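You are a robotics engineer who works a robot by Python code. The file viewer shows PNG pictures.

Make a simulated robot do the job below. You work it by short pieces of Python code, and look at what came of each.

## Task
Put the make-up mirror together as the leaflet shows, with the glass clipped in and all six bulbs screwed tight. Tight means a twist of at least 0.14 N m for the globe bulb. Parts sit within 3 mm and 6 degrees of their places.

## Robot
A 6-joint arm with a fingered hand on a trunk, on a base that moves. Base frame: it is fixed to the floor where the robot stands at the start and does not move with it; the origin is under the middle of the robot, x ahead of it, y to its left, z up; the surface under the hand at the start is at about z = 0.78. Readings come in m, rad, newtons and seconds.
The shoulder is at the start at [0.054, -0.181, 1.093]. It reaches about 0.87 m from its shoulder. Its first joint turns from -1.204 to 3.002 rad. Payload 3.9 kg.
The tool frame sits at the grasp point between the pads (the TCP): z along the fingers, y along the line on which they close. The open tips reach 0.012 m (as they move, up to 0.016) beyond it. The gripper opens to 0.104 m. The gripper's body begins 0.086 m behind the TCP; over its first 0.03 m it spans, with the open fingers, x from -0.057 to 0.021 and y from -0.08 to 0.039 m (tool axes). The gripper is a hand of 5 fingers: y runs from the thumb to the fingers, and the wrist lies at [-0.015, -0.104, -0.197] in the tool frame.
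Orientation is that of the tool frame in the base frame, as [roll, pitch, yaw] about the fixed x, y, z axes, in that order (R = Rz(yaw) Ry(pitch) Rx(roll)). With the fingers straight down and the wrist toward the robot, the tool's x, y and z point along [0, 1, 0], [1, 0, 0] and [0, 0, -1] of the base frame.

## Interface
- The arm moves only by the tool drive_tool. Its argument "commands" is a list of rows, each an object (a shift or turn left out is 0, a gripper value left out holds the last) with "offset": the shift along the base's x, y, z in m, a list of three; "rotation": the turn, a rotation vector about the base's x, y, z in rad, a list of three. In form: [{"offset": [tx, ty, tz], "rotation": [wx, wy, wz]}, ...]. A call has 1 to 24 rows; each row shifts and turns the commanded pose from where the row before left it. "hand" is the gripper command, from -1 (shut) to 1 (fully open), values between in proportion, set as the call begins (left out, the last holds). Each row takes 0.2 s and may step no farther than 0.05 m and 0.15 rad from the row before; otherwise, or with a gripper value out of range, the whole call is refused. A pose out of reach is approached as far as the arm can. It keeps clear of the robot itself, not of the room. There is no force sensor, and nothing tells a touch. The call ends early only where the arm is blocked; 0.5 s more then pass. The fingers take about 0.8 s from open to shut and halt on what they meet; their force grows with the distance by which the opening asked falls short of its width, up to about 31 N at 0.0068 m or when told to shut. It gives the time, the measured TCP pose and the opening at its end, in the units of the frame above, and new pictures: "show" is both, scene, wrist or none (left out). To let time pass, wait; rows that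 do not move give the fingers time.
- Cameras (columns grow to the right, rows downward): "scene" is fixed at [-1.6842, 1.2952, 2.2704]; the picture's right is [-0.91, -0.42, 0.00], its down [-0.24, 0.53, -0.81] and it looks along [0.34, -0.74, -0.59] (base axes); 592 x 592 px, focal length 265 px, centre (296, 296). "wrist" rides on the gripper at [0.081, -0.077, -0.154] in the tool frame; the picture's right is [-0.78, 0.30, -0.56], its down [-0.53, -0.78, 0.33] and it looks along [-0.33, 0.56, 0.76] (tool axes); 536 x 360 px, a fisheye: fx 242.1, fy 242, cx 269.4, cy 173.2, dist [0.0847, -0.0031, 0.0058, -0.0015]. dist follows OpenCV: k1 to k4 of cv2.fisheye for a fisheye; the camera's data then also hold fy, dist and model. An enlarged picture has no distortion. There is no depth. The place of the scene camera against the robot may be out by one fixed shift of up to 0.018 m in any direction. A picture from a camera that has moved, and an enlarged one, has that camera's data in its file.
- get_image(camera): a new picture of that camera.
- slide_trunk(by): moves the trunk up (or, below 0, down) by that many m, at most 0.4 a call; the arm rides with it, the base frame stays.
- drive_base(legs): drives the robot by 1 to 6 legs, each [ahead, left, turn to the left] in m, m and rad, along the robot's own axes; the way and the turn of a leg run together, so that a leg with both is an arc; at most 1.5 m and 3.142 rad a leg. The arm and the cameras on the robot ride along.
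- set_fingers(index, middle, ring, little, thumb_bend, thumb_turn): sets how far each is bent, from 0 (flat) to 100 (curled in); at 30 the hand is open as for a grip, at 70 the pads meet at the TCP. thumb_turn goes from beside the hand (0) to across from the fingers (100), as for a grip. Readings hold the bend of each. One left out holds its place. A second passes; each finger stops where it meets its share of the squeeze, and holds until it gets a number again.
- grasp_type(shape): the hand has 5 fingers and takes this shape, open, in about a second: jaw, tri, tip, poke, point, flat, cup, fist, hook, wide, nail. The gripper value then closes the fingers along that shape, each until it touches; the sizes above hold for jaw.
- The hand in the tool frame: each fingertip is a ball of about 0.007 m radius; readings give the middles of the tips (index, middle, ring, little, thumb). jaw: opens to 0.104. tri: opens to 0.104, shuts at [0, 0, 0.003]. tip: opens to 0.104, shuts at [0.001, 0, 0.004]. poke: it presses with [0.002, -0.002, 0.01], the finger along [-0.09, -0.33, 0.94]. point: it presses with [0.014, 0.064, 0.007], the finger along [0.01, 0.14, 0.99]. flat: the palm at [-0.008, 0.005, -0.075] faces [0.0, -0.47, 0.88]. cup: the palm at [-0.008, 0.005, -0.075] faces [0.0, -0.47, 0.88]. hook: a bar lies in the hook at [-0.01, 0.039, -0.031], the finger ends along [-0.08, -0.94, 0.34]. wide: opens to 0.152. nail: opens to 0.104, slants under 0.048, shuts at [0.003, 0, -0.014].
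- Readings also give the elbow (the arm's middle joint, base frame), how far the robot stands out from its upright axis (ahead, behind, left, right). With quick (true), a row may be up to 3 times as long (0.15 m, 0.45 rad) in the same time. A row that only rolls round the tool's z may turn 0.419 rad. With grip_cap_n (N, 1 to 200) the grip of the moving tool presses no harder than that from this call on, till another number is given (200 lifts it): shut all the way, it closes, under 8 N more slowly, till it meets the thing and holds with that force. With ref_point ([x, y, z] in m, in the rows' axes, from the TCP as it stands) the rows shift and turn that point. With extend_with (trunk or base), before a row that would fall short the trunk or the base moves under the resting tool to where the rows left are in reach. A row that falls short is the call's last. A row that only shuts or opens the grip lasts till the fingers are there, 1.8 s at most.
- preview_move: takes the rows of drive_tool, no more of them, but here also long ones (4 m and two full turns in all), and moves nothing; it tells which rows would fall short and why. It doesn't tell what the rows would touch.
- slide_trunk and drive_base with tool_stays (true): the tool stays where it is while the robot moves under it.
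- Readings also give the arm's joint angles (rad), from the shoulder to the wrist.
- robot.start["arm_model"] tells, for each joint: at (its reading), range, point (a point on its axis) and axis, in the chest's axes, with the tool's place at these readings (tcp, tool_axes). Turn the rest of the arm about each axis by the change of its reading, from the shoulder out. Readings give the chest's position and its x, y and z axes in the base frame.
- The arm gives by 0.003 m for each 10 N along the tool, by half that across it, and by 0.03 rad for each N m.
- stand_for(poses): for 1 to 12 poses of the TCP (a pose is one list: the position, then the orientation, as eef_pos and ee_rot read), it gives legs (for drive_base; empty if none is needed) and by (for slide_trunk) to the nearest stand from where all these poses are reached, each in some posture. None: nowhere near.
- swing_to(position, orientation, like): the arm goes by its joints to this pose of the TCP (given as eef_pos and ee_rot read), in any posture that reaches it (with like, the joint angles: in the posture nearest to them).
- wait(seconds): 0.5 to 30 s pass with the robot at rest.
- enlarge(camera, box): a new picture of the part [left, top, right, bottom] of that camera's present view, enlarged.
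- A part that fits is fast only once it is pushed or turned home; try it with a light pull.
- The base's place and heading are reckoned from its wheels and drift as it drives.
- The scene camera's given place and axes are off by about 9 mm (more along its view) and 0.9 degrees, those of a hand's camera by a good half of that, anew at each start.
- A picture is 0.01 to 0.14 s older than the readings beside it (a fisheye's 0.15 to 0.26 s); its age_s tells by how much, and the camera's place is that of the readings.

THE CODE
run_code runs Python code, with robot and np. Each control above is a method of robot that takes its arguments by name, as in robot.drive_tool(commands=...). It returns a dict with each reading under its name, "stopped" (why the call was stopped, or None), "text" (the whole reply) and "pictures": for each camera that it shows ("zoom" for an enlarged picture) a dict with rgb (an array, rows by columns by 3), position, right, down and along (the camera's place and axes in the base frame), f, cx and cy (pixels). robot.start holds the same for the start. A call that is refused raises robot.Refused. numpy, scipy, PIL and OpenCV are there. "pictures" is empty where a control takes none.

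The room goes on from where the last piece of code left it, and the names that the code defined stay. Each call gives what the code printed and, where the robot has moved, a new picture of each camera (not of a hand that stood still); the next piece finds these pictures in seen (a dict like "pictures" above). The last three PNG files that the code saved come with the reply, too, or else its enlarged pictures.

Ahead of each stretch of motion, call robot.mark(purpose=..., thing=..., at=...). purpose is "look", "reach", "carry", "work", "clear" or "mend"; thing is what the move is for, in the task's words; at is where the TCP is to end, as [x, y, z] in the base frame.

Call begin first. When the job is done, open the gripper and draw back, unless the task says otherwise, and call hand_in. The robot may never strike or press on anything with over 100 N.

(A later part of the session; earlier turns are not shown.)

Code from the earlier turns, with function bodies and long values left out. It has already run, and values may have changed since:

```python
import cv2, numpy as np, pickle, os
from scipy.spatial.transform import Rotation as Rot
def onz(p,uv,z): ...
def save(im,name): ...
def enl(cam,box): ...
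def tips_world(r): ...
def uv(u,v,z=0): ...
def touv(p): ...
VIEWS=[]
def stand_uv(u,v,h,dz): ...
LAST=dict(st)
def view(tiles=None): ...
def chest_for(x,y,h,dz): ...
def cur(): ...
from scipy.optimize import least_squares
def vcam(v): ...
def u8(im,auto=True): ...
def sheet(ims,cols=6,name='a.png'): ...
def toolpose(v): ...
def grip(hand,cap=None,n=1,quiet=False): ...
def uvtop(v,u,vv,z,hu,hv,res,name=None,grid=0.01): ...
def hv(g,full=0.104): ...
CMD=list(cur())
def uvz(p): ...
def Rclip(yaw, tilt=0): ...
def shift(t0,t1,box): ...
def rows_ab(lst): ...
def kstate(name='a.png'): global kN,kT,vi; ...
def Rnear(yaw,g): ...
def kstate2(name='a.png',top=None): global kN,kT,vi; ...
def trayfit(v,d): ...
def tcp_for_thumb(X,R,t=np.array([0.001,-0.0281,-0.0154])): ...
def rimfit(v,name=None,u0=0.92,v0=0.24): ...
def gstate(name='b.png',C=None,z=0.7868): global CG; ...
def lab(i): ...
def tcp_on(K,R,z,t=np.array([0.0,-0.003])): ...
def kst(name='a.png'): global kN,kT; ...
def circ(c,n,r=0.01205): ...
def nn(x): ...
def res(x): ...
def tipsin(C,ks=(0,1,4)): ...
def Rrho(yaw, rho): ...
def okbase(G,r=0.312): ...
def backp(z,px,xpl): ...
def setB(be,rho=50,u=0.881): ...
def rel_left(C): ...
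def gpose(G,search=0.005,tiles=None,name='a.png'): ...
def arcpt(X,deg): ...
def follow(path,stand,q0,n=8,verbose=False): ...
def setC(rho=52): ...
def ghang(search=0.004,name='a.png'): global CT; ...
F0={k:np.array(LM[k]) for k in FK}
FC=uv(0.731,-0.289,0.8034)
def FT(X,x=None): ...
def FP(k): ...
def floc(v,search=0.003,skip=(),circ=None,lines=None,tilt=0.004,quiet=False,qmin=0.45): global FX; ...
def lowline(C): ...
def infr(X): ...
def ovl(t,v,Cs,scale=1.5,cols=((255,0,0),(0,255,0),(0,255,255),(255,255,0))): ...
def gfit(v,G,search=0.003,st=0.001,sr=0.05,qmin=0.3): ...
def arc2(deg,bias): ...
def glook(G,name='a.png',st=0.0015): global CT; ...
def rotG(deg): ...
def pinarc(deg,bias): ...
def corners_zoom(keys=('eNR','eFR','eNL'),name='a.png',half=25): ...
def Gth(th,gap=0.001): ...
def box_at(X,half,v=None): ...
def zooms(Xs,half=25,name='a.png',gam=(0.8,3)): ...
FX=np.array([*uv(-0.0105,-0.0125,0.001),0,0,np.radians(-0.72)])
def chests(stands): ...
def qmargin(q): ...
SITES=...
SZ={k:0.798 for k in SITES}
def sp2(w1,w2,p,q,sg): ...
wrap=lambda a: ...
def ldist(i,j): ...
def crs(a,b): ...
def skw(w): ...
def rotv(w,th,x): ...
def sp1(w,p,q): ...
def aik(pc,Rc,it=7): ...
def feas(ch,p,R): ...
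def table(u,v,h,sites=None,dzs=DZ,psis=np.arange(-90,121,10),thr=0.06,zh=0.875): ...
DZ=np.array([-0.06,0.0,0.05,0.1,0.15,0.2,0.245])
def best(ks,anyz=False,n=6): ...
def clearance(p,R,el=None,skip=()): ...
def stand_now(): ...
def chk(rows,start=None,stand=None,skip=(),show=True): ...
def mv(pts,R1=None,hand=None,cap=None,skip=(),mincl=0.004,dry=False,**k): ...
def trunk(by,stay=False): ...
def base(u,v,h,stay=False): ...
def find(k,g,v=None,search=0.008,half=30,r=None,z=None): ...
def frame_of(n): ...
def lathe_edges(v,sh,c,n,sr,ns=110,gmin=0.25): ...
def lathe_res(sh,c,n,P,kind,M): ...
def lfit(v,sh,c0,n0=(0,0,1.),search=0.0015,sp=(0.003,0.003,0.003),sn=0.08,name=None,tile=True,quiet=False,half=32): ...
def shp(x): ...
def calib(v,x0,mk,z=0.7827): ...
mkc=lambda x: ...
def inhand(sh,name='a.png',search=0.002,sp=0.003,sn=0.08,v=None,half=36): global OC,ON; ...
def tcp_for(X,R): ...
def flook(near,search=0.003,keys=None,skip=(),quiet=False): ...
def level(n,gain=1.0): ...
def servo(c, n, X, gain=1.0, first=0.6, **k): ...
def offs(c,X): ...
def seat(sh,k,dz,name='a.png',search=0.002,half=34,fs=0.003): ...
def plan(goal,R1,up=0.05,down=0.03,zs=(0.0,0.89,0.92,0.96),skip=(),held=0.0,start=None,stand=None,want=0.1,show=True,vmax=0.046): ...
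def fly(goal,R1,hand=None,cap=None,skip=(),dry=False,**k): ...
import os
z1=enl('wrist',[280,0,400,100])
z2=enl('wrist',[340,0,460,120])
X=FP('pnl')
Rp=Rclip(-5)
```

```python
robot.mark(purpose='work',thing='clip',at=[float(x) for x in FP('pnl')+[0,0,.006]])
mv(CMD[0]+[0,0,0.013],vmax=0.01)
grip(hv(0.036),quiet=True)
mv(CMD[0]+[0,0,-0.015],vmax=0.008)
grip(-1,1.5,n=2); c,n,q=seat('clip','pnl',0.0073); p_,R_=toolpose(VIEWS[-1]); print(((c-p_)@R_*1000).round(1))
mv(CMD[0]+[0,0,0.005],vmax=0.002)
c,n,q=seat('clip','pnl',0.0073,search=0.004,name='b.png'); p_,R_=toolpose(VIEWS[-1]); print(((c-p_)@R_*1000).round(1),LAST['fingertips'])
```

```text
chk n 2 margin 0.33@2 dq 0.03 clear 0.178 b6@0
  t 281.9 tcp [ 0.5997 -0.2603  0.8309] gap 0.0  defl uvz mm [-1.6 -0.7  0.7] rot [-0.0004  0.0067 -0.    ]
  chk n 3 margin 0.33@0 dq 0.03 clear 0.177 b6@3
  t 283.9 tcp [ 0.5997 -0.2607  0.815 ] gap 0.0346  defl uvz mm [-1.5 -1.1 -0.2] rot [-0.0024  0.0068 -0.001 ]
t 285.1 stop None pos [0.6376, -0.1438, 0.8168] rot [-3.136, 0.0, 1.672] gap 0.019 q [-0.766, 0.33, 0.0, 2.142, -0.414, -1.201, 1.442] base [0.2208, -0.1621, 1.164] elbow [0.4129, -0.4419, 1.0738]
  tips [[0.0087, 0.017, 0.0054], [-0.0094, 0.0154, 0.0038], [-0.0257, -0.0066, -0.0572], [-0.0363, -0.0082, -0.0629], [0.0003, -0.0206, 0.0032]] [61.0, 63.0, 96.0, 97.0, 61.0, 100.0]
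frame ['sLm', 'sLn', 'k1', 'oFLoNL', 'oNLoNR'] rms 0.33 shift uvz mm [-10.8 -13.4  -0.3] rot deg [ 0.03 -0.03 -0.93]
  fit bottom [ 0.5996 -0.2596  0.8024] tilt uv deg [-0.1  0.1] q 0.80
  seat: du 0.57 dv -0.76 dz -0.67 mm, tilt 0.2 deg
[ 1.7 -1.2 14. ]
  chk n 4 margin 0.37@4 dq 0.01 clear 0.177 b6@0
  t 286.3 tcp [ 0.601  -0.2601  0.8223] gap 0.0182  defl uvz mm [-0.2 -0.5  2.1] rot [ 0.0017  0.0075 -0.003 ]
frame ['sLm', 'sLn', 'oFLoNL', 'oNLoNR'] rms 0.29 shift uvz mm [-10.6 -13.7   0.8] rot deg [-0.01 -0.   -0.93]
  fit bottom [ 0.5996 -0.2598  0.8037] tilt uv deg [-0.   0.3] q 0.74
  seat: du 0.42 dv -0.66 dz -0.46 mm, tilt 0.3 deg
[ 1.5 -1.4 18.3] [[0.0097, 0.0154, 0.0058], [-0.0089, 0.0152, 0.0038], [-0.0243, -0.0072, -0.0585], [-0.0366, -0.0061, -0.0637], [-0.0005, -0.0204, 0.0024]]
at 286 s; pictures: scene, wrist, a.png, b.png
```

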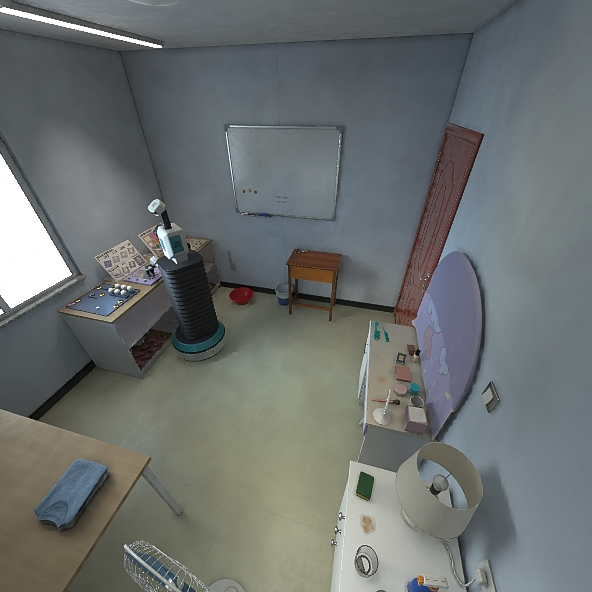

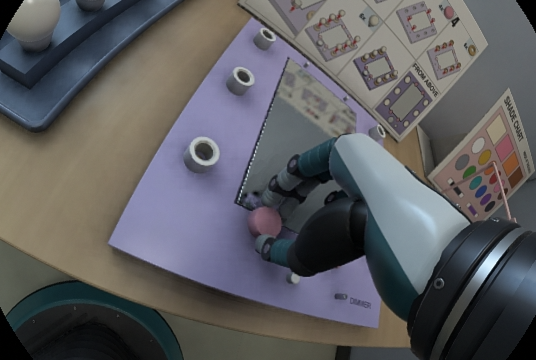

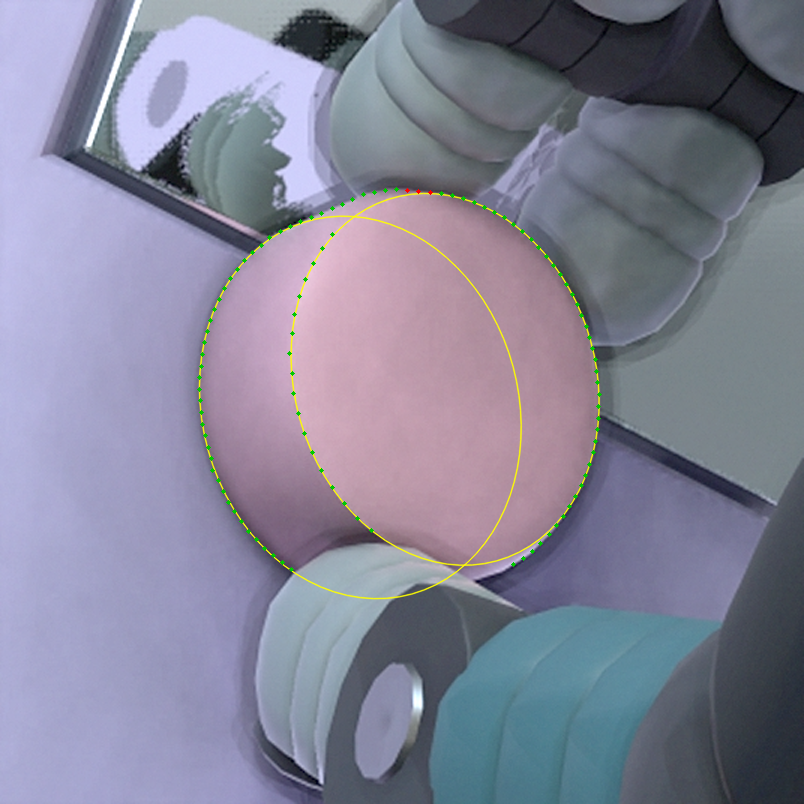

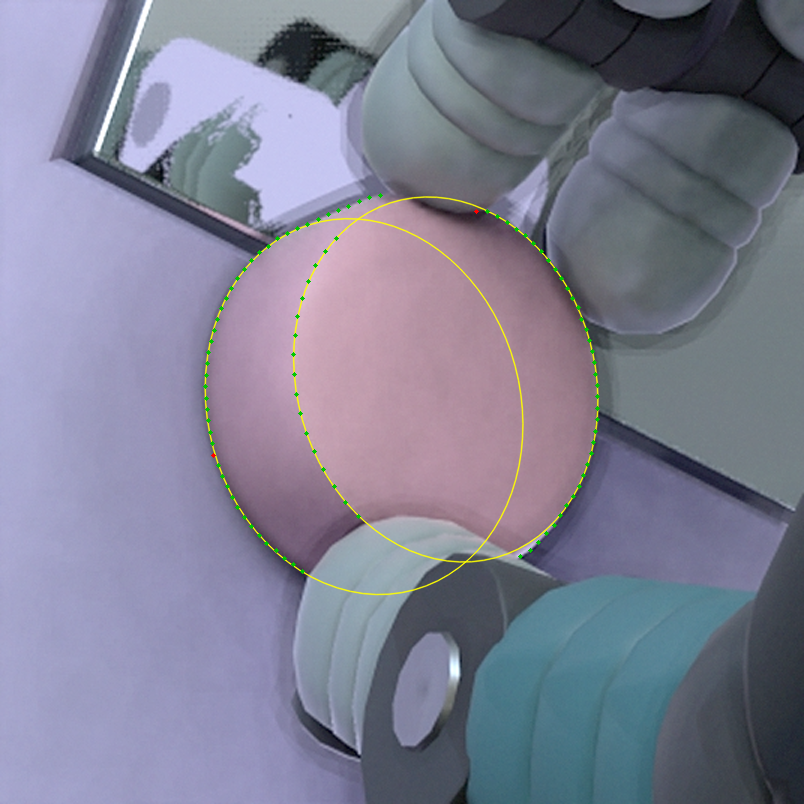

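```python
SITES.pop('cD',None); SITES.pop('cC',None); SITES['cB']=(1.02,0.295); SITES['cX']=(0.975,0.295); SZ['cX']=SZ['cB']; SITES['rA']=(1.019,0.234)
print(DZ)
for st in [(0.195,0.3,20),(0.195,0.25,25),(0.195,0.2,20),(0.195,0.2,35)]:
    table(*st,sites=['cB','cX','pfl','pfr','rA','rB','rC','rD','blk','sLf','sRf','sLm','sRm'],dzs=[-0.06,0,0.06,0.12,0.18])
```

```text
[-0.06   0.     0.05   0.1    0.15   0.2    0.245]
base 0.195 0.3 20   psi from -90 step 10
     dz -0.06               dz 0.00                dz 0.06                dz 0.12                dz 0.18               
cB   .......#.|..##........ .........0#........... .........|............ .........|............ .........|............
cX   ....#....|......#..... .....###.|..####...... .......##0####........ .........|............ .........|............
pfl  ....#....|.#.......... ######...0##.......... .########0#........... ...######|............ .........|............
pfr  ..######.|............ ...#####.|............ .........|............ .........|............ .........|............
rA   .....#...|...#........ .......##0###......... .........|............ .........|............ .........|............
rB   .........|.##......... .....####0#........... .........|............ .........|............ .........|............
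rC   .........|............ .........|.......#.... ###......|...#####.... .########0######...... ....#####0####........
rD   .........|###......... .........|.#######.... ##.......0#######..... #########0#####....... ..#######0####........
blk  ..#......|.....#...... ...##....|..###....... .....####0###......... .........|............ .........|............
sLf  .........|....##...... ..##.....|...##....... ######...|..##........ #########0###......... .########0#...........
sRf  .........|............ .........|............ .........|............ .........|............ .........|............
sLm  .........|............ .........|........#... .........|.......##... ##.......|......#..... ######...|...###......
sRm  .........|............ .........|............ #........|............ ..###....|............ .........|............
base 0.195 0.25 25   psi from -90 step 10
     dz -0.06               dz 0.00                dz 0.06                dz 0.12                dz 0.18               
cB   .......#.|...##....... .........0##.......... .........|............ .........|............ .........|............
cX   ....#....|......#..... .....###.|...###...... .......##0####........ .........|............ .........|............
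pfl  .#.......|............ ###......|...#........ #####....|..#......... #########0##.......... ...######0............
pfr  ##.......|............ ###......|#........... .####....0............ ....###..|............ .........|............
rA   .....#...|....#....... .......##0####........ .........|............ .........|............ .........|............
rB   .........|...#........ ....#####0###......... ......###0#........... .........|............ .........|............
rC   .........|............ .........|............ .##......|....#####... .########0########.... ...######0######......
rD   .........|.....#...... .........0...#####.... ........#0#########... #########0#######..... .########0#####.......
blk  .........|......#..... ...##....|...###...... ....#####0####........ ........#0##.......... .........|............
sLf  .........|......#..... .........|......#..... ####.....|.....##..... #######..|...##....... #########0####........
sRf  .#.......|............ .##......|............ ...###...|............ .........|............ .........|............
sLm  .........|............ .........|............ .........|..........#. #........|........###. ####.....|......##....
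sRm  .........|............ .........|............ .........|............ .........|............ .###.....|............
base 0.195 0.2 20   psi from -90 step 10
     dz -0.06               dz 0.00                dz 0.06                dz 0.12                dz 0.18               
cB   .........|............ .........|............ .........|............ .........|............ .........|............
cX   ......#..|....##...... ........#0####........ .........|............ .........|............ .........|............
pfl  .........|...###...... ....##...|..###....... #########0####........ #########0###......... ..#######0#...........
pfr  .........|.##......... ######...|##.......... #########0#........... ..#######0............ .........|............
rA   ........#0####........ .........|............ .........|............ .........|............ .........|............
rB   .........|...#........ .....####0###......... .........|............ .........|............ .........|............
rC   .........|............ .........|............ ####.....|.....####... ..#######0#######..... .....####0#####.......
rD   .........|............ .........|............ .#.......|...######... #########0#######..... ..#######0#####.......
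blk  ...#.....|.....##..... ....###..|..###....... ......###0####........ .........|............ .........|............
sLf  .........|.....##..... .....#...|....####.... ....#####|..######.... #########0######...... #########0#####.......
sRf  ..#......|#........... ####.....0............ .########|............ ....###..|............ .........|............
sLm  .........|............ .........|............ ..#......|.........#.. ..###....|.......###.. #########|....######..
sRm  .........|............ .........|............ .........|............ ##.......|............ ######...0............
base 0.195 0.2 35   psi from -90 step 10
     dz -0.06               dz 0.00                dz 0.06                dz 0.12                dz 0.18               
cB   ......#..|....##...... ........#0####........ .........|............ .........|............ .........|............
cX   .........|.......#.... .....##..|.....##..... .......##0######...... .........|............ .........|............
pfl  .........|............ .........|............ .........|............ ##.......|............ #####....|............
pfr  .........|............ .........|............ .........|............ ##.......|............ ..#####.#|............
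rA   ....#....|.....#...... ......###0.####....... ........#0###......... .........|............ .........|............
rB   .#.......|....##...... ..###....|.####....... ....#####0###......... .......##0#........... .........|............
rC   .........|.....##..... .........|..########.. .........|.#########.. #########0#########... ..#######0#######.....
rD   .........|.........#.. .........|........##.. .....##..|.......###.. .########0....#####... #########0#######.....
blk  .........|.......#.... ..##.....|.....##..... ...######0######...... ......###0####........ .........|............
sLf  .........|............ .........|............ .........|........#... ##.......|............ #####....|.....#......
sRf  .........|............ .........|............ .........|............ .#.......|............ .........|............
sLm  .........|............ .........|............ .........|............ .........|............ .........|..........##
sRm  .........|............ .........|............ .........|............ .........|............ .........|............
at 286 s; pictures: none, as the robot has not moved
```

```python
def Rt(psi,tx=0,ty=0):
    # psi: yaw of the closing axis in the table frame; tx>0: fingers lean forward along that axis; ty: lean about it
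    R=Rclip(psi); return R@Rot.from_rotvec([-np.radians(tx),0,0]).as_matrix()@Rot.from_rotvec([0,np.radians(ty),0]).as_matrix()
print(touv(Rt(0,20)[:,2]),Rt(0,20)[2,2], touv(Rt(0,0,20)[:,2]))
def mtab(st,dzs,poses):
    ch=chests(np.array([stand_uv(*st,d) for d in dzs])); print(st,'dz',dzs)
    for nm,p,R in poses: print('  %-22s'%nm,feas(ch,p,R)[0].round(2))
for st in [(0.195,0.2,20),(0.195,0.24,20),(0.195,0.22,26)]:
    mtab(st,[-0.03,0,0.03,0.06,0.09],[('drag t%d z%.2f'%(t,z),uv(1.022,.297,z),Rt(5,t)) for t in(0,10,20) for z in(0.807,0.84)]+[('pick u%.2f z%.2f'%(u_,z),uv(u_,.29,z),Rt(-20)) for u_ in(0.96,0.93) for z in(0.795,0.85)]+[('%s %d'%(k,ps),F0[k]+[0,0,z],Rt(ps)) for k in('pfl','pfr') for ps in(-40,-20) for z in(0.0,0.04)])
```

```text
[0.342 0.   ] -0.9396926207859083 [-0.     0.342]
(0.195, 0.2, 20) dz [-0.03, 0, 0.03, 0.06, 0.09]
  drag t0 z0.81          [-1. -1. -1. -1. -1.]
  drag t0 z0.84          [-1. -1. -1. -1. -1.]
  drag t10 z0.81         [ 0.16  0.03 -1.   -1.   -1.  ]
  drag t10 z0.84         [ 0.19  0.09 -1.   -1.   -1.  ]
  drag t20 z0.81         [-1.    0.2   0.07 -1.   -1.  ]
  drag t20 z0.84         [-1.    0.25  0.15 -0.02 -1.  ]
  pick u0.96 z0.80       [ 0.2   0.13 -0.01 -1.   -1.  ]
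  pick u0.96 z0.85       [ 0.2   0.18  0.1  -0.07 -1.  ]
  pick u0.93 z0.80       [-1.    0.18  0.19  0.11 -0.16]
  pick u0.93 z0.85       [-1.    0.17  0.18  0.19  0.09]
  pfl -40                [0.21 0.36 0.47 0.56 0.54]
  pfl -40                [0.13 0.29 0.4  0.49 0.58]
  pfl -20                [-1.    0.07  0.3   0.43  0.53]
  pfl -20                [-1.   -1.    0.18  0.34  0.45]
  pfr -40                [0.05 0.25 0.37 0.46 0.38]
  pfr -40                [-1.    0.17  0.3   0.4   0.44]
  pfr -20                [-1.    0.08  0.26  0.38  0.38]
  pfr -20                [-1.   -1.    0.15  0.29  0.4 ]
(0.195, 0.24, 20) dz [-0.03, 0, 0.03, 0.06, 0.09]
  drag t0 z0.81          [ 0.01 -1.   -1.   -1.   -1.  ]
  drag t0 z0.84          [ 0.04 -1.   -1.   -1.   -1.  ]
  drag t10 z0.81         [-1.    0.17  0.03 -1.   -1.  ]
  drag t10 z0.84         [ 0.28  0.21  0.11 -1.   -1.  ]
  drag t20 z0.81         [-1.   -1.    0.2   0.04 -1.  ]
  drag t20 z0.84         [-1.   -1.    0.25  0.14 -0.09]
  pick u0.96 z0.80       [-1.    0.24  0.15  0.   -1.  ]
  pick u0.96 z0.85       [ 0.26  0.26  0.22  0.13 -0.03]
  pick u0.93 z0.80       [-1.   -1.    0.24  0.23  0.11]
  pick u0.93 z0.85       [-1.    0.23  0.24  0.24  0.22]
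  pfl -40                [0.07 0.28 0.4  0.5  0.48]
  pfl -40                [-1.    0.2   0.33  0.43  0.52]
  pfl -20                [-1.   -1.    0.26  0.39  0.49]
  pfl -20                [-1.   -1.    0.12  0.29  0.41]
  pfr -40                [0.15 0.28 0.38 0.34 0.24]
  pfr -40                [0.08 0.21 0.31 0.39 0.32]
  pfr -20                [-0.03  0.18  0.3   0.32  0.21]
  pfr -20                [-1.    0.1   0.23  0.33  0.3 ]
(0.195, 0.22, 26) dz [-0.03, 0, 0.03, 0.06, 0.09]
  drag t0 z0.81          [ 0.15  0.02 -1.   -1.   -1.  ]
  drag t0 z0.84          [ 0.17  0.07 -1.   -1.   -1.  ]
  drag t10 z0.81         [-1.    0.25  0.15 -0.04 -1.  ]
  drag t10 z0.84         [-1.    0.29  0.21  0.08 -1.  ]
  drag t20 z0.81         [-1.   -1.    0.27  0.15 -0.09]
  drag t20 z0.84         [-1.   -1.    0.32  0.23  0.09]
  pick u0.96 z0.80       [-1.   -1.    0.23  0.12 -0.13]
  pick u0.96 z0.85       [-1.    0.34  0.28  0.21  0.1 ]
  pick u0.93 z0.80       [-1.   -1.    0.32  0.29  0.19]
  pick u0.93 z0.85       [-1.   -1.    0.32  0.33  0.28]
  pfl -40                [-1.   -1.   -1.    0.17  0.36]
  pfl -40                [-1.   -1.   -1.   -1.    0.21]
  pfl -20                [-1.   -1.   -1.   -1.    0.22]
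  pfl -20                [-1. -1. -1. -1. -1.]
  pfr -40                [-1.   -1.   -1.    0.18  0.34]
  pfr -40                [-1.   -1.   -1.   -1.    0.21]
  pfr -20                [-1.   -1.   -1.    0.07  0.26]
  pfr -20                [-1.  -1.  -1.  -1.   0.1]
at 286 s; pictures: none, as the robot has not moved
```

```python
def tb(u,v,h):
    X=FT(uv(u,v,0.8),FX); a=touv(X); return (float(a[0]),float(a[1]),float(h+np.degrees(FX[5])))
def prepose(st,dz,p,R):
    # pose of the tool now that rides to (p,R) once the robot stands at st (odometry uv, heading), dz
    cp1,cR1=chest_for(*stand_uv(*st,dz)); cp0,cR0=chest_for(*stand_now()); return cp0+cR0@(cR1.T@(np.array(p)-cp1)), cR0@cR1.T@R
def ridecheck(st,dz,p,R,first='base'):
    s0=np.array(stand_now()); s1=np.array(stand_uv(*st,dz)); cp0,cR0=chest_for(*s0); pl=cR0.T@(p-cp0); Rl=cR0.T@R; q,o,el=aik(pl[None],Rl[None]); out=[]
    mid=np.r_[s1[:3],s0[3]] if first=='base' else np.r_[s0[:3],s1[3]]
    for a,b in((s0,mid),(mid,s1)):
        for t in np.linspace(0,1,12):
            cp,cR=chest_for(*(a+(b-a)*t)); out.append(clearance(cp+cR@pl,cR@Rl,cp+cR@el[0]))
    print('  ride clear',min(out),'margin',qmargin(q),o); return min(out)[0]
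st=tb(0.195,0.22,20); print(st)
G=FT(uv(0.96,0.29,0.875),FX); Rg=Rt(4,20)
pp,Rp=prepose(st,0.035,G,Rg); print(uvz(pp)); ridecheck(st,0.035,pp,Rp)
fly(pp,Rp,up=0.07,down=0.0,dry=True);
```

```text
(0.1926977644587182, 0.21493264878929905, 19.068779589707265)
[0.761  0.2986 1.1601]
  ride clear (np.float64(0.06790338196253148), 'sill') margin [0.2228] [ True]
  plan cost 17.1 margin 0.13 clear 0.122 n 17 z 0.00 off -0.05 (0.08, 0.92)
  chk n 17 margin 0.13@3 dq 0.15 clear 0.122 b5@6
at 286 s; pictures: scene, wrist
```

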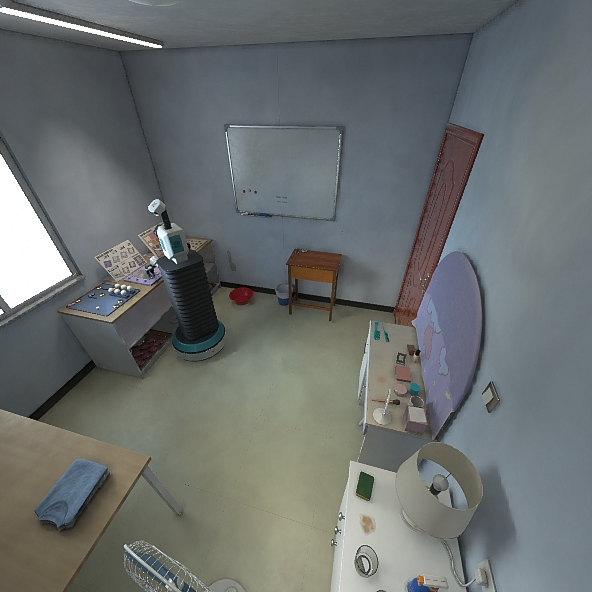

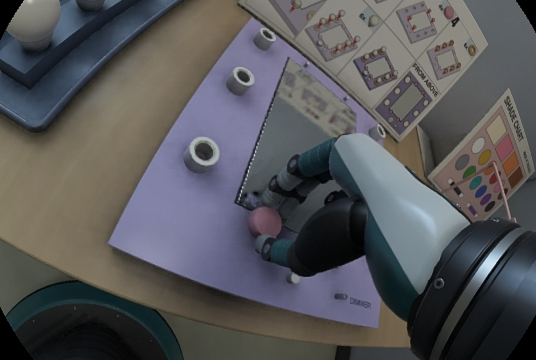

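```python
def prepose(st,dz,p,R):
    s0=stand_now(); s1=stand_uv(*st,s0[3]); cp1,cR1=chest_for(*s1); cp0,cR0=chest_for(*s0); p=np.array(p)+[0,0,s0[3]-dz]
    ds=np.linspace(s0[3],dz,6); print('  trunk-way margins',[float(feas(chests(np.array([stand_uv(*st,d)])),p+[0,0,d-s0[3]],R)[0][0].round(2)) for d in ds],'clear',min(clearance(p+[0,0,d-s0[3]],R) for d in ds))
    return cp0+cR0@(cR1.T@(p-cp1)), cR0@cR1.T@R
for u_ in (0.96,0.93):
    G=FT(uv(u_,0.29,0.875),FX); pp,Rp=prepose(st,0.035,G,Rg); print(uvz(pp)); ridecheck(st,stand_now()[3],pp,Rp)
```

```text
trunk-way margins [0.24, 0.24, 0.24, 0.23, 0.23, -1.0] clear (np.float64(0.06769375586274252), 'sill')
[0.7651 0.3046 1.0597]
  ride clear (np.float64(0.12003283955939735), 'sill') margin [0.2422] [ True]
  trunk-way margins [0.14, 0.14, 0.14, 0.13, 0.13, -1.0] clear (np.float64(0.09768979358265996), 'sill')
[0.7408 0.287  1.0597]
  ride clear (np.float64(0.14119278591824527), 'sill') margin [0.14] [ True]
at 286 s; pictures: none, as the robot has not moved
```

```python
def ikat(st,dz,p,R):
    cp,cR=chest_for(*stand_uv(*st,dz)); q,o,el=aik(((np.array(p)-cp)@cR)[None],(cR.T@R)[None]); e=cp+cR@el[0]
    return 'ok %d m %.2f q %s elbow %s clear %s'%(o[0],qmargin(q)[0],q[0].round(2),uvz(e).round(3),clearance(np.array(p),R,e))
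for dz in(0.035,0.05):
  for u_,z,t in[(0.96,.875,20),(0.96,.875,10),(0.98,.86,15),(1.022,.807,20),(0.94,.807,20),(0.94,.795,0)]: print(dz,u_,z,t,ikat(st,dz,FT(uv(u_,0.295,z),FX),Rt(4,t)))
```

```text
0.035 0.96 0.875 20 ok 1 m 0.21 q [ 0.91 -0.16  0.    1.18 -0.45 -1.02  0.36] elbow [0.512 0.191 0.918] clear (np.float64(0.06782239544499505), 'sill')
0.035 0.96 0.875 10 ok 1 m 0.26 q [ 1.03 -0.14  0.    1.05 -0.36 -1.18  0.34] elbow [0.538 0.192 0.949] clear (np.float64(0.061543081533599844), 'sill')
0.035 0.98 0.86 15 ok 1 m 0.27 q [ 1.02 -0.13  0.    0.98 -0.39 -1.02  0.38] elbow [0.537 0.188 0.945] clear (np.float64(0.04884201198443654), 'sill')
0.035 1.022 0.807 20 ok 1 m 0.13 q [ 1.11 -0.08  0.    0.56 -0.53 -0.63  0.59] elbow [0.557 0.18  0.969] clear (np.float64(0.03637898773771835), 'sill')
0.035 0.94 0.807 20 ok 1 m 0.13 q [ 0.78 -0.17  0.    1.18 -0.5  -0.89  0.42] elbow [0.482 0.185 0.887] clear (np.float64(0.09983454574118988), 'b3')
0.035 0.94 0.795 0 ok 1 m 0.28 q [ 1.02 -0.13  0.    0.89 -0.3  -1.17  0.37] elbow [0.538 0.188 0.946] clear (np.float64(0.09148100168188951), 'sill')
0.05 0.96 0.875 20 ok 1 m 0.21 q [ 0.89 -0.16  0.    1.14 -0.46 -0.97  0.38] elbow [0.508 0.188 0.932] clear (np.float64(0.06782239544499505), 'sill')
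0.05 0.96 0.875 10 ok 1 m 0.27 q [ 1.01 -0.14  0.    1.01 -0.36 -1.13  0.35] elbow [0.534 0.19  0.963] clear (np.float64(0.061543081533599844), 'sill')
0.05 0.98 0.86 15 ok 1 m 0.28 q [ 1.   -0.12  0.    0.93 -0.4  -0.96  0.4 ] elbow [0.534 0.185 0.96 ] clear (np.float64(0.04884201198443654), 'sill')
0.05 1.022 0.807 20 ok 1 m 0.04 q [ 1.13 -0.08  0.    0.41 -0.61 -0.54  0.69] elbow [0.56  0.179 0.996] clear (np.float64(0.03637898773771835), 'sill')
0.05 0.94 0.807 20 ok 1 m 0.13 q [ 0.77 -0.17  0.    1.12 -0.52 -0.84  0.45] elbow [0.48  0.182 0.903] clear (np.float64(0.1029167788000285), 'b3')
0.05 0.94 0.795 0 ok 1 m 0.28 q [ 1.02 -0.12  0.    0.82 -0.31 -1.11  0.39] elbow [0.536 0.186 0.963] clear (np.float64(0.09148100168188951), 'sill')
at 286 s; pictures: none, as the robot has not moved
```

```python
G=FT(uv(0.965,0.29,0.87),FX); Rg=Rt(4,15); pp,Rp=prepose(st,0.035,G,Rg); ridecheck(st,stand_now()[3],pp,Rp)
robot.mark(purpose='clear',thing='clip',at=[float(x) for x in CMD[0]+[0,0,0.07]])
grip(hv(0.034),10,quiet=True)
robot.mark(purpose='reach',thing='clip',at=[float(x) for x in G])
fly(pp,Rp,up=0.07,down=0.0)
base(*st); STAND=6
zooms([LAST and cur()[0]],half=100) if False else None
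```

```text
trunk-way margins [0.28, 0.28, 0.28, 0.28, 0.27, 0.27] clear (np.float64(0.05902661208751804), 'sill')
  ride clear (np.float64(0.1110334341004677), 'sill') margin [0.2821] [ True]
  plan cost 16.2 margin 0.12 clear 0.097 n 16 z 0.96 off 0.00 (0.08, 0.6)
  chk n 16 margin 0.12@3 dq 0.22 clear 0.097 b6@7
  t 291.8 tcp [0.7699 0.307  1.0549] gap 0.0334  defl uvz mm [ 0.7 -0.6  0.2] rot [-0.0049  0.0026 -0.0058]
  t 294.9 base [0.1924 0.2112] 18.31 tcp [0.9617 0.2593 1.0545] None
at 295 s; pictures: scene, wrist
```

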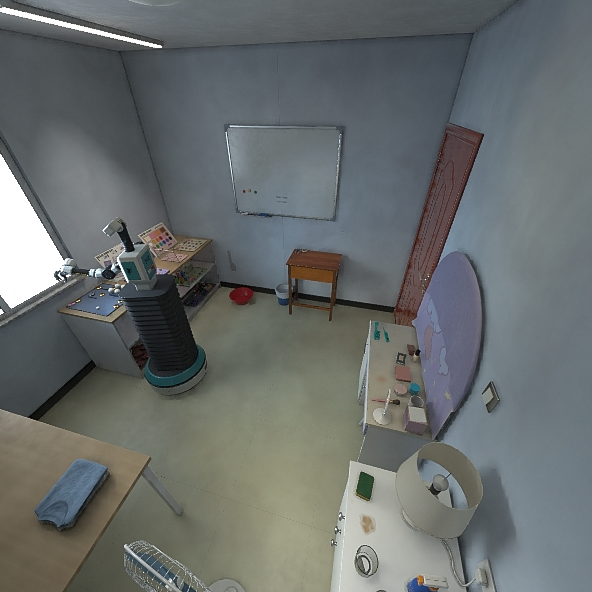

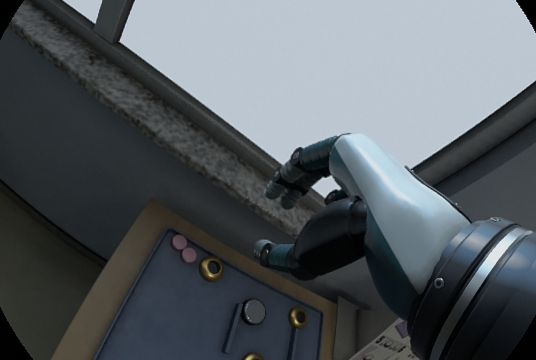

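```python
v=view(); cv=vcam(v)
for nm,px,z in [('cA',(179,242),.794),('cB',(189,255),.794),('rA',(211,268),.795),('blk',(253,311),.797),('rB',(297,317),.795)]: print(nm,uvz(onz(cv,px,z)).round(4))
z=enl('wrist',[150,210,240,300]); save(u8(z['rgb'].astype(float)**0.7*6),'a.png')
```

```text
cA [1.0342 0.2785 0.794 ]
cB [1.0222 0.2529 0.794 ]
rA [1.0202 0.2073 0.795 ]
blk [0.9794 0.1042 0.797 ]
rB [ 1.0035 -0.0048  0.795 ]
at 295 s; pictures: a.png
```

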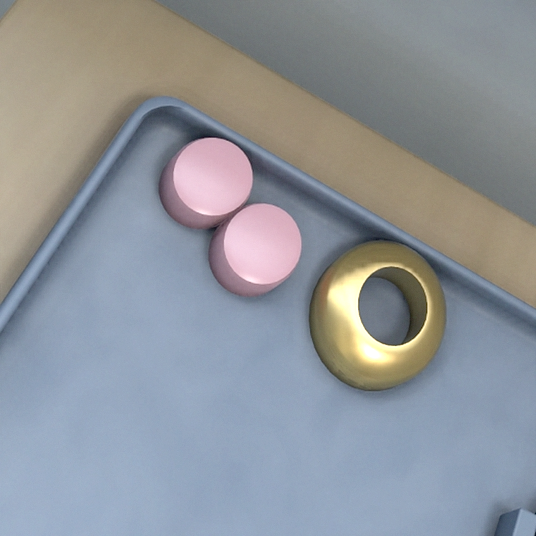

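```python
def FI(X): return FC+(np.array(X)-FC-FX[:3])@Rot.from_rotvec(FX[3:]).as_matrix()
def reloc(pairs):
    # pairs of (true uv, seen uv) -> FX (flat)
    global FX
    f=lambda x:np.concatenate([touv(FT(uv(*a,0.8),np.r_[x[:2],0,0,0,x[2]]))-np.array(b)[:2] for a,b in pairs]+[[(x[2]-FX[5])*0.01]])
    s=least_squares(f,np.r_[FX[:2],FX[5]]); FX=np.r_[s.x[:2],0,0,0,s.x[2]]; print('FX',touv(FX[:3]).round(4),np.degrees(FX[5]).round(2),(s.fun*1000).round(1))
reloc([((1.0276,.309),(1.0342,.2785)),((1.0165,.2837),(1.0222,.2529)),((1.019,.234),(1.0202,.2073)),((.981,.131),(.9794,.1042)),((1.011,.02),(1.0035,-.0048))])
BULBS={k:uv(*SITES[k],0.8355) for k in ['b1','b2','b3','b4','b5','b6']}
_cl0=clearance
def clearance(p,R,el=None,skip=()):
    Q=Rot.from_rotvec(FX[3:]).as_matrix(); return _cl0(FI(p),Q.T@R,None if el is None else FI(el),skip)
print([clearance(CMD[0]-[0,0,d],CMD[1]) for d in (0,0.06,0.12,0.185)])
trunk(0.035-stand_now()[3])
v=view(); zooms([uv(1.027,0.262,0.79)],half=45,gam=(0.7,6))
```

```text
FX [-0.0223 -0.0137] -2.79 [-0.2  1.6 -0.5  2.5  1.5 -1.7 -0.6  0.4 -0.2 -2.9 -0.3]
[(np.float64(0.11557779631518007), 'sill'), (np.float64(0.08146140581379631), 'sill'), (np.float64(0.06663351485717467), 'sill'), (np.float64(0.06743699699311623), 'sill')]
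  trunk 0.035 tcp [0.9598 0.2587 0.8746] None
at 298 s; pictures: scene, wrist, a.png
```

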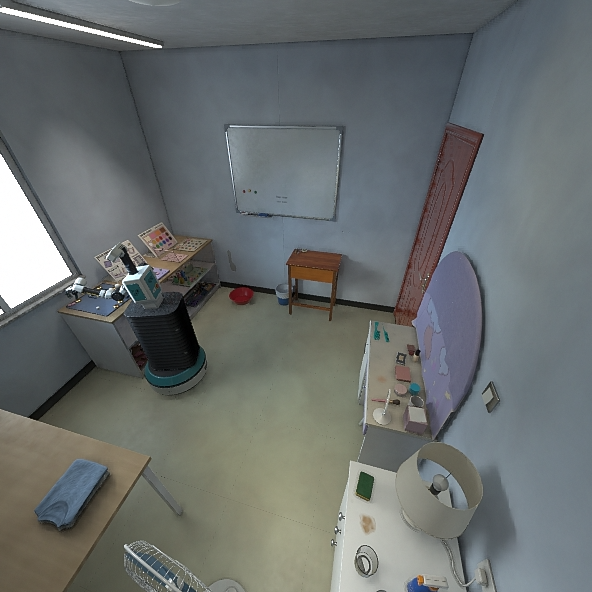

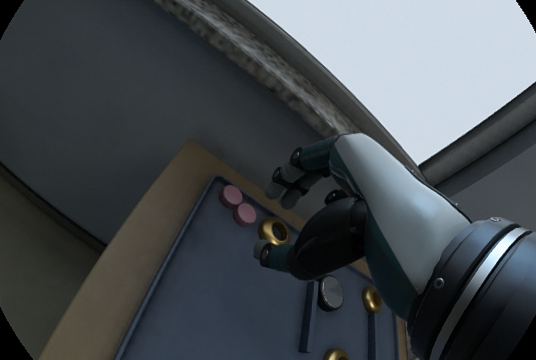

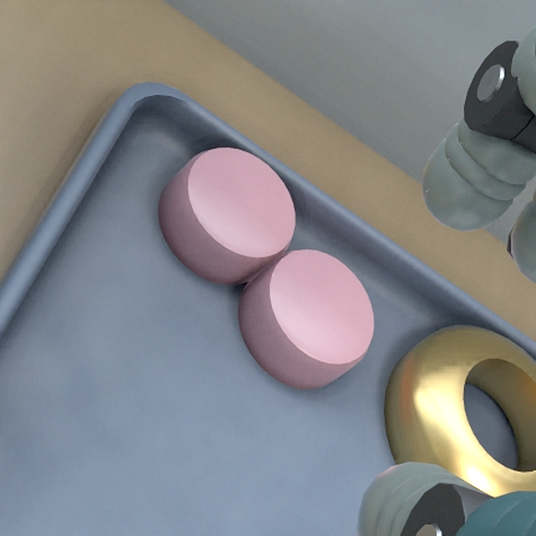

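```python
cv=vcam(v); CL={}
for nm,px in [('cA',(232.5,194)),('cB',(246,211.5))]:
    X=onz(cv,px,.7938); CL[nm]=lfit(v,'clip',[X[0],X[1],0.7827],search=0.003,name=None)[0]
uvtop(v,1.02,0.26,0.7927,0.05,0.06,0.00015,name='a.png');
```

```text
fit bottom [1.0332 0.2742 0.7812] tilt uv deg [-0.   0.1] q 0.89
  fit bottom [1.0214 0.2493 0.781 ] tilt uv deg [-0.   0.1] q 0.90
at 298 s; pictures: a.png
```

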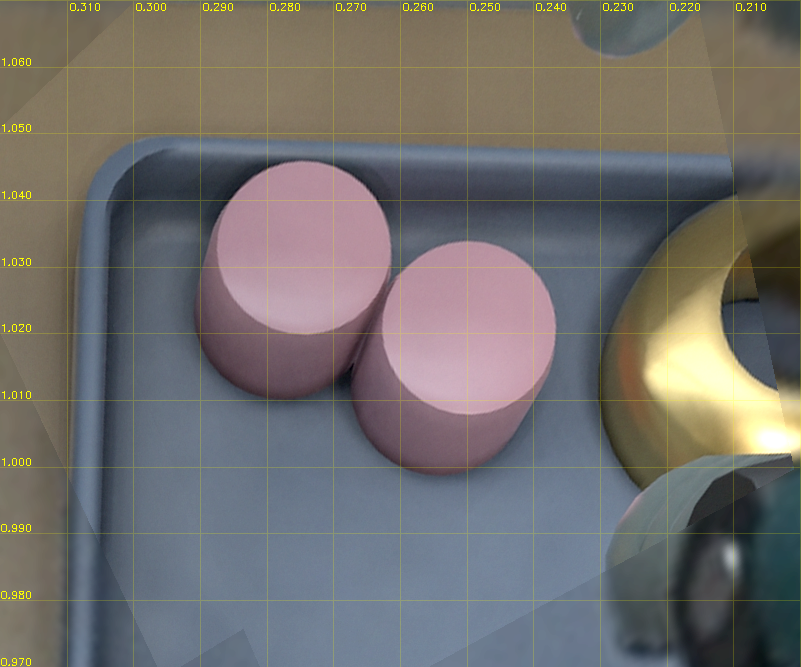

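```python
M=(CL['cA']+CL['cB'])/2; Rd=Rt(-14,16); off=Rd@np.array([0,0.001,0.006]); T=np.array([M[0]-off[0],M[1]-off[1],0.8125])
robot.mark(purpose='reach',thing='clip',at=[float(T[0]),float(T[1]),0.804])
mv([T+uv(-0.015,0,0.02),T],Rd,hand=-1,cap=5,vmax=0.025,rot_span=(0,0.8))
v=view(); zooms([M+[0,0,.01]],half=40,gam=(0.7,6)); print([uvz(x).round(4) for x in tips_world(LAST)[[0,1,4]]])
for nm in CL: lfit(v,'clip',CL[nm],search=0.002)
```

```text
chk n 5 margin -1.00@4 dq 0.51 clear 0.029 sill@5
Traceback (most recent call last):
  File "code246", line 3, in <module>
    mv([T+uv(-0.015,0,0.02),T],Rd,hand=-1,cap=5,vmax=0.025,rot_span=(0,0.8))
    ~~^^^^^^^^^^^^^^^^^^^^^^^^^^^^^^^^^^^^^^^^^^^^^^^^^^^^^^^^^^^^^^^^^^^^^^
  File "code209", line 25, in mv
    if not t.startswith('every') or cl<mincl or (len(rows)>24 and m<0): raise RuntimeError('not moved: '+t[:200]+' clear %.3f'%cl)
                                                                        ^^^^^^^^^^^^^^^^^^^^^^^^^^^^^^^^^^^^^^^^^^^^^^^^^^^^^^^^^^
RuntimeError: not moved: would fall short: row 5 (row 5: joint 3 at its end (1 is at the shoulder); short by 0.008 m and 0.0 rad; another posture of the arm reaches the last pose; with extend_with the robot looks for a place  clear 0.029
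at 298 s; pictures: scene, wrist
```

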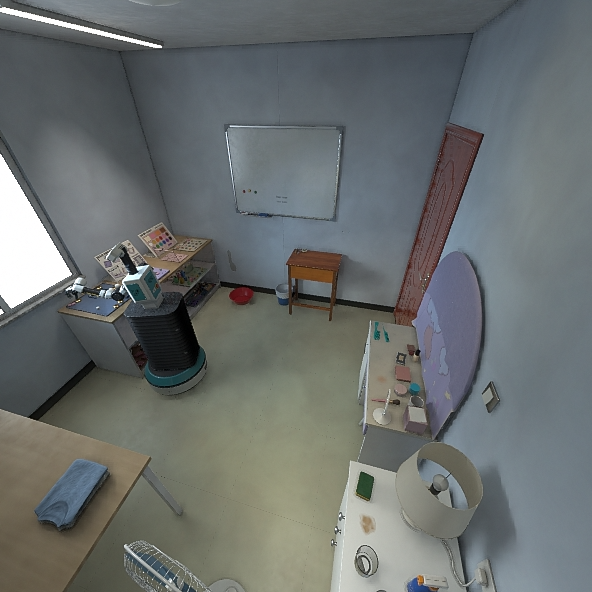

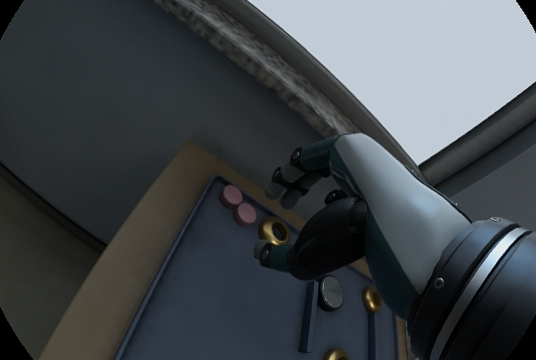

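```python
def marg(p,R):
    cp,cR=chest_for(*stand_now()); q,o,el=aik(((np.array(p)-cp)@cR)[None],(cR.T@R)[None]); return float(qmargin(q)[0].round(2)) if o[0] else -1
for t in (16,20,24,28):
    print(t,[marg([T[0],T[1],0.803],Rt(ps,t)) for ps in(-15,-10,-5,0,5,10,20)],[marg(uv(0.945,0.25,0.803),Rt(ps,t)) for ps in(-10,0,10)])
print([[marg(uv(u_,0.24,0.795),Rt(ps,0)) for ps in(-30,-20,-10,0)] for u_ in(0.96,0.94,0.92)])
```

```text
16 [-1, -1, -0.15, -0.03, 0.03, 0.06, 0.08] [0.16, 0.19, 0.25]
20 [-1, -0.13, -0.01, 0.05, 0.1, 0.13, 0.16] [0.13, 0.16, 0.22]
24 [-1, -0.04, 0.04, 0.09, 0.14, 0.17, 0.21] [0.1, 0.13, 0.2]
28 [-0.13, -0.0, 0.07, 0.12, 0.16, 0.19, 0.25] [0.08, 0.11, 0.17]
[[0.02, 0.13, 0.2, 0.25], [0.17, 0.25, 0.28, 0.31], [0.22, 0.24, 0.26, 0.29]]
at 298 s; pictures: none, as the robot has not moved
```

```python
Rd=Rt(4,21,-4); off=Rd@np.array([0,0.001,0.006]); T=np.array([M[0]-off[0],M[1]-off[1],0.8105])+uv(0.002,0,0); print(marg(T-[0,0,.008],Rd))
robot.mark(purpose='reach',thing='clip',at=[float(T[0]),float(T[1]),0.804])
mv([T+uv(-0.015,0,0.02),T],Rd,hand=-1,cap=8,vmax=0.022,rot_span=(0,0.8))
v=view(); zooms([M+[0,0,.01]],half=40,gam=(0.7,6)); print([uvz(x).round(4) for x in tips_world(LAST)[[0,1,4]]])
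for nm in CL: lfit(v,'clip',CL[nm],search=0.002)
```

```text
0.04
  chk n 6 margin 0.07@6 dq 0.15 clear 0.037 sill@6
  t 299.4 tcp [1.0287 0.262  0.8099] gap 0.0002  defl uvz mm [ 2.5  0.  -0.6] rot [ 0.0033 -0.0031 -0.0008]
[array([1.0335, 0.2708, 0.8058]), array([1.0342, 0.2533, 0.8077]), array([1.0253, 0.2619, 0.805 ])]
  fit bottom [1.0355 0.2757 0.7817] tilt uv deg [-0.   0.1] q 0.81
  fit bottom [1.0256 0.2498 0.781 ] tilt uv deg [-22.   -8.2] q 0.08
at 299 s; pictures: scene, wrist, a.png
```

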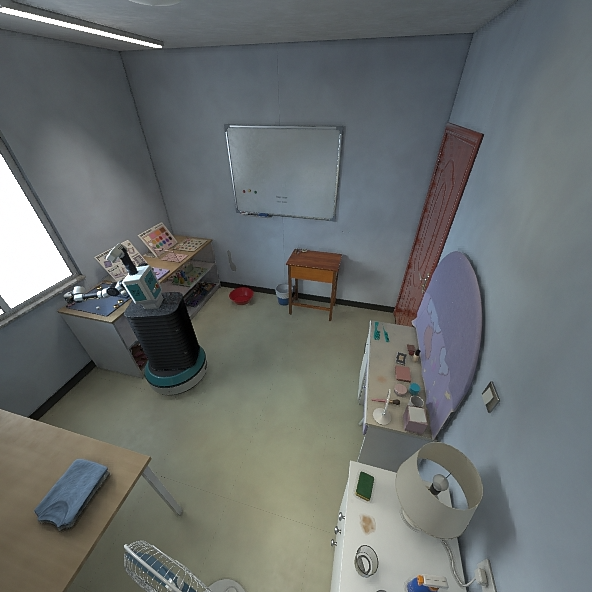

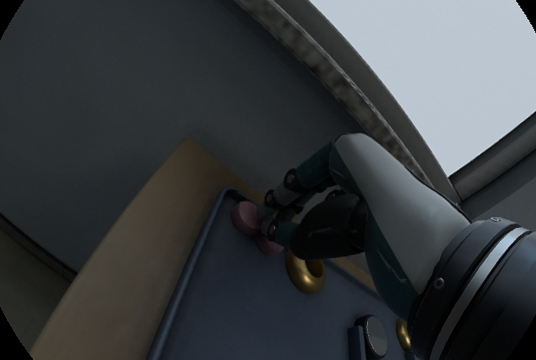

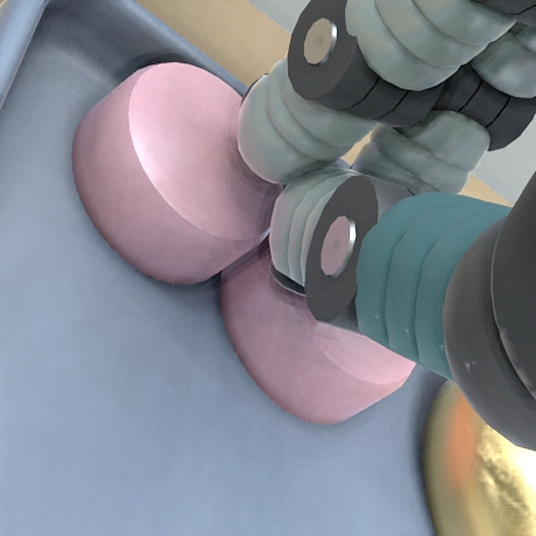

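```python
v0=v; ra0=find('rA',(1.022,0.204),v=v)
robot.mark(purpose='work',thing='clip',at=[float(x) for x in uv(0.95,0.25,0.804)])
mv([CMD[0]+uv(-0.001,0,-0.0058),CMD[0]+uv(-0.016,-0.001,-0.0062)],vmax=0.004,blend=0.001)
v=view(); zooms([M+uv(-0.012,0,.01)],half=45,gam=(0.7,6)); print([uvz(x).round(4) for x in tips_world(LAST)[[0,1,4]]]); ra=find('rA',(1.022,0.204),v=v)
```

```text
rA (array([1.0213, 0.2024, 0.7976]), 'r 12.83 q 0.72')
  chk n 7 margin 0.06@2 dq 0.05 clear 0.037 sill@0
  t 301.3 tcp [1.0126 0.2613 0.8068] gap 0.0002  defl uvz mm [2.4 0.3 2.5] rot [ 0.0046 -0.009   0.0005]
[array([1.0171, 0.2701, 0.8047]), array([1.0181, 0.2526, 0.8046]), array([1.0116, 0.2605, 0.807 ])]
  rA (array([1.0236, 0.1992, 0.7976]), 'r 13.85 q 0.43')
at 301 s; pictures: scene, wrist, a.png
```

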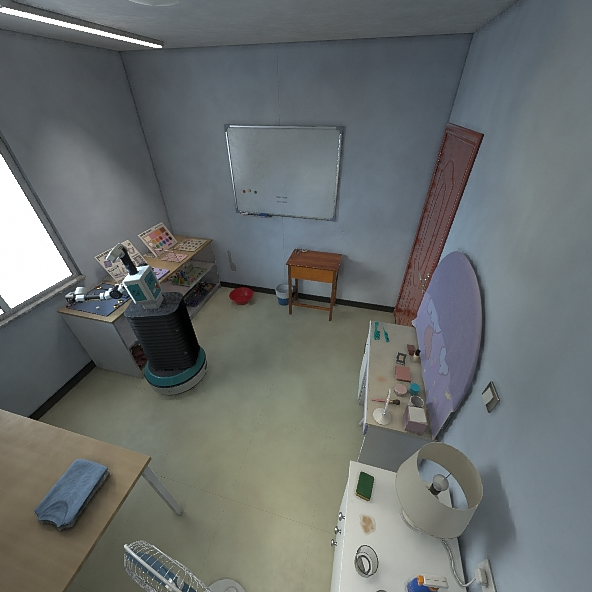

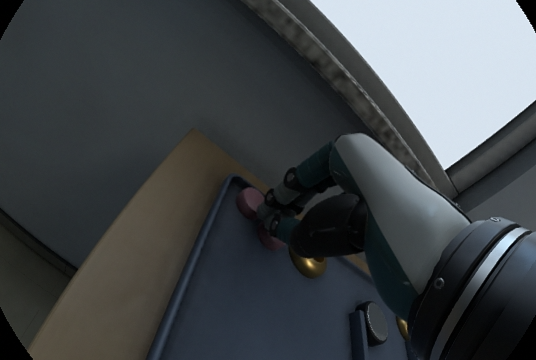

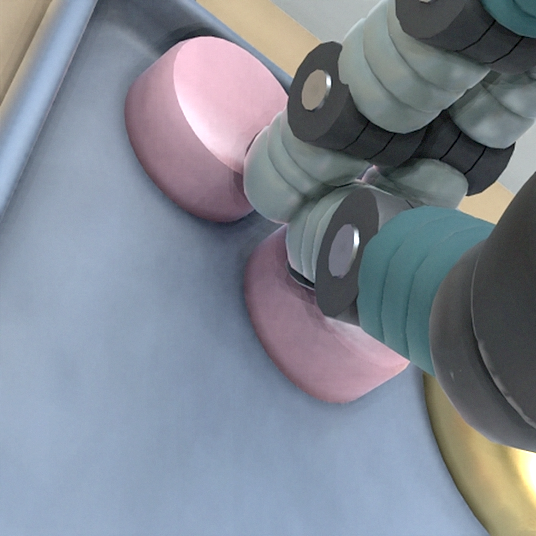

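```python
mv(CMD[0]+uv(-0.066,-0.002,0.0003),vmax=0.014)
v=view(); g=CL['cB']+uv(0.002-0.016-0.066,0,0); zooms([g+[0,0,.006]],half=45,gam=(0.7,6),name='b.png')
Rp=Rclip(-5)
robot.mark(purpose='reach',thing='clip',at=[float(g[0]),float(g[1]),0.795])
mv(CMD[0]+[0,0,0.009],vmax=0.01)
mv([np.r_[g[:2],0.818]],Rp,hand=hv(0.04),cap=10,nmin=4)
v=view(); c,n,q=lfit(v,'clip',g,search=0.005,name='a.png')
```

```text
chk n 7 margin 0.13@7 dq 0.10 clear 0.054 sill@0
  t 303.1 tcp [0.9442 0.2577 0.802 ] gap 0.0002  defl uvz mm [ 0.  -1.2 -2.6] rot [ 0.0023 -0.0031  0.0002]
  chk n 1 margin 0.13@1 dq 0.02 clear 0.090 b3@0
  t 303.9 tcp [0.9454 0.2601 0.8111] gap 0.0002  defl uvz mm [ 1.2  1.1 -2.5] rot [ 0.0022 -0.0012  0.    ]
  chk n 5 margin 0.13@0 dq 0.11 clear 0.085 sill@5
  t 305.5 tcp [0.9429 0.2481 0.8147] gap 0.0403  defl uvz mm [ 1.5 -1.1 -3.3] rot [ 0.0008 -0.0027 -0.001 ]
  lfit: too few edges
at 305 s; pictures: scene, wrist, b.png
```

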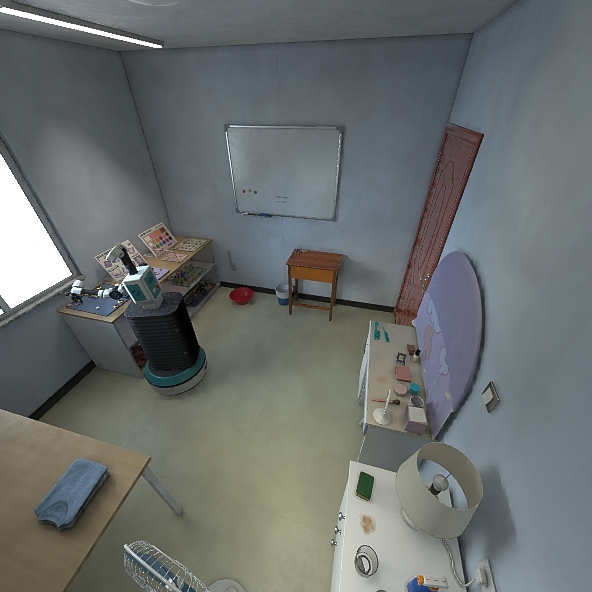

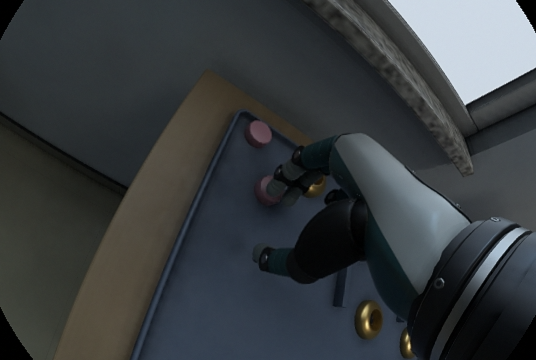

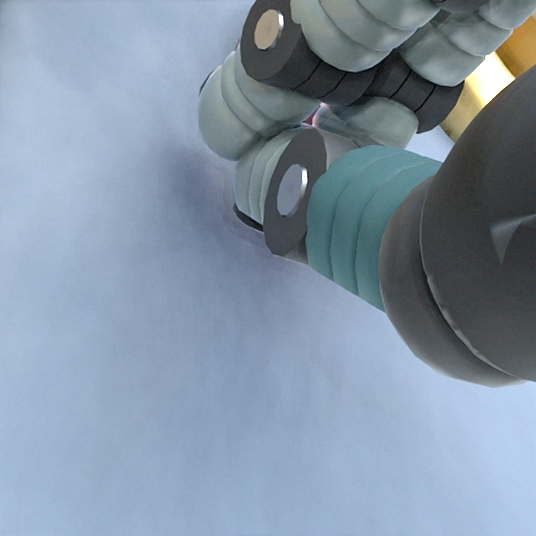

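```python
cv=vcam(v)
for nm,px in [('cA',(260,132)),('cB',(272,188))]:
    X=onz(cv,px,.7938); print(uvz(X).round(4)); CL[nm]=lfit(v,'clip',[X[0],X[1],0.7827],search=0.004,name='a.png')[0]
print([marg(np.r_[CL['cB'][:2],0.795],Rt(ps,t)) for t in (0,5,10) for ps in(-10,0,10,20)])
```

```text
[1.0359 0.2753 0.7938]
  fit bottom [1.0364 0.2745 0.7835] tilt uv deg [-0.2  0.2] q 1.00
[0.9834 0.2457 0.7938]
  fit bottom [0.9823 0.2453 0.7838] tilt uv deg [-0.3  0.2] q 0.74
[-0.0, 0.08, 0.11, 0.11, 0.12, 0.18, 0.22, 0.23, 0.19, 0.25, 0.29, 0.31]
at 305 s; pictures: a.png
```

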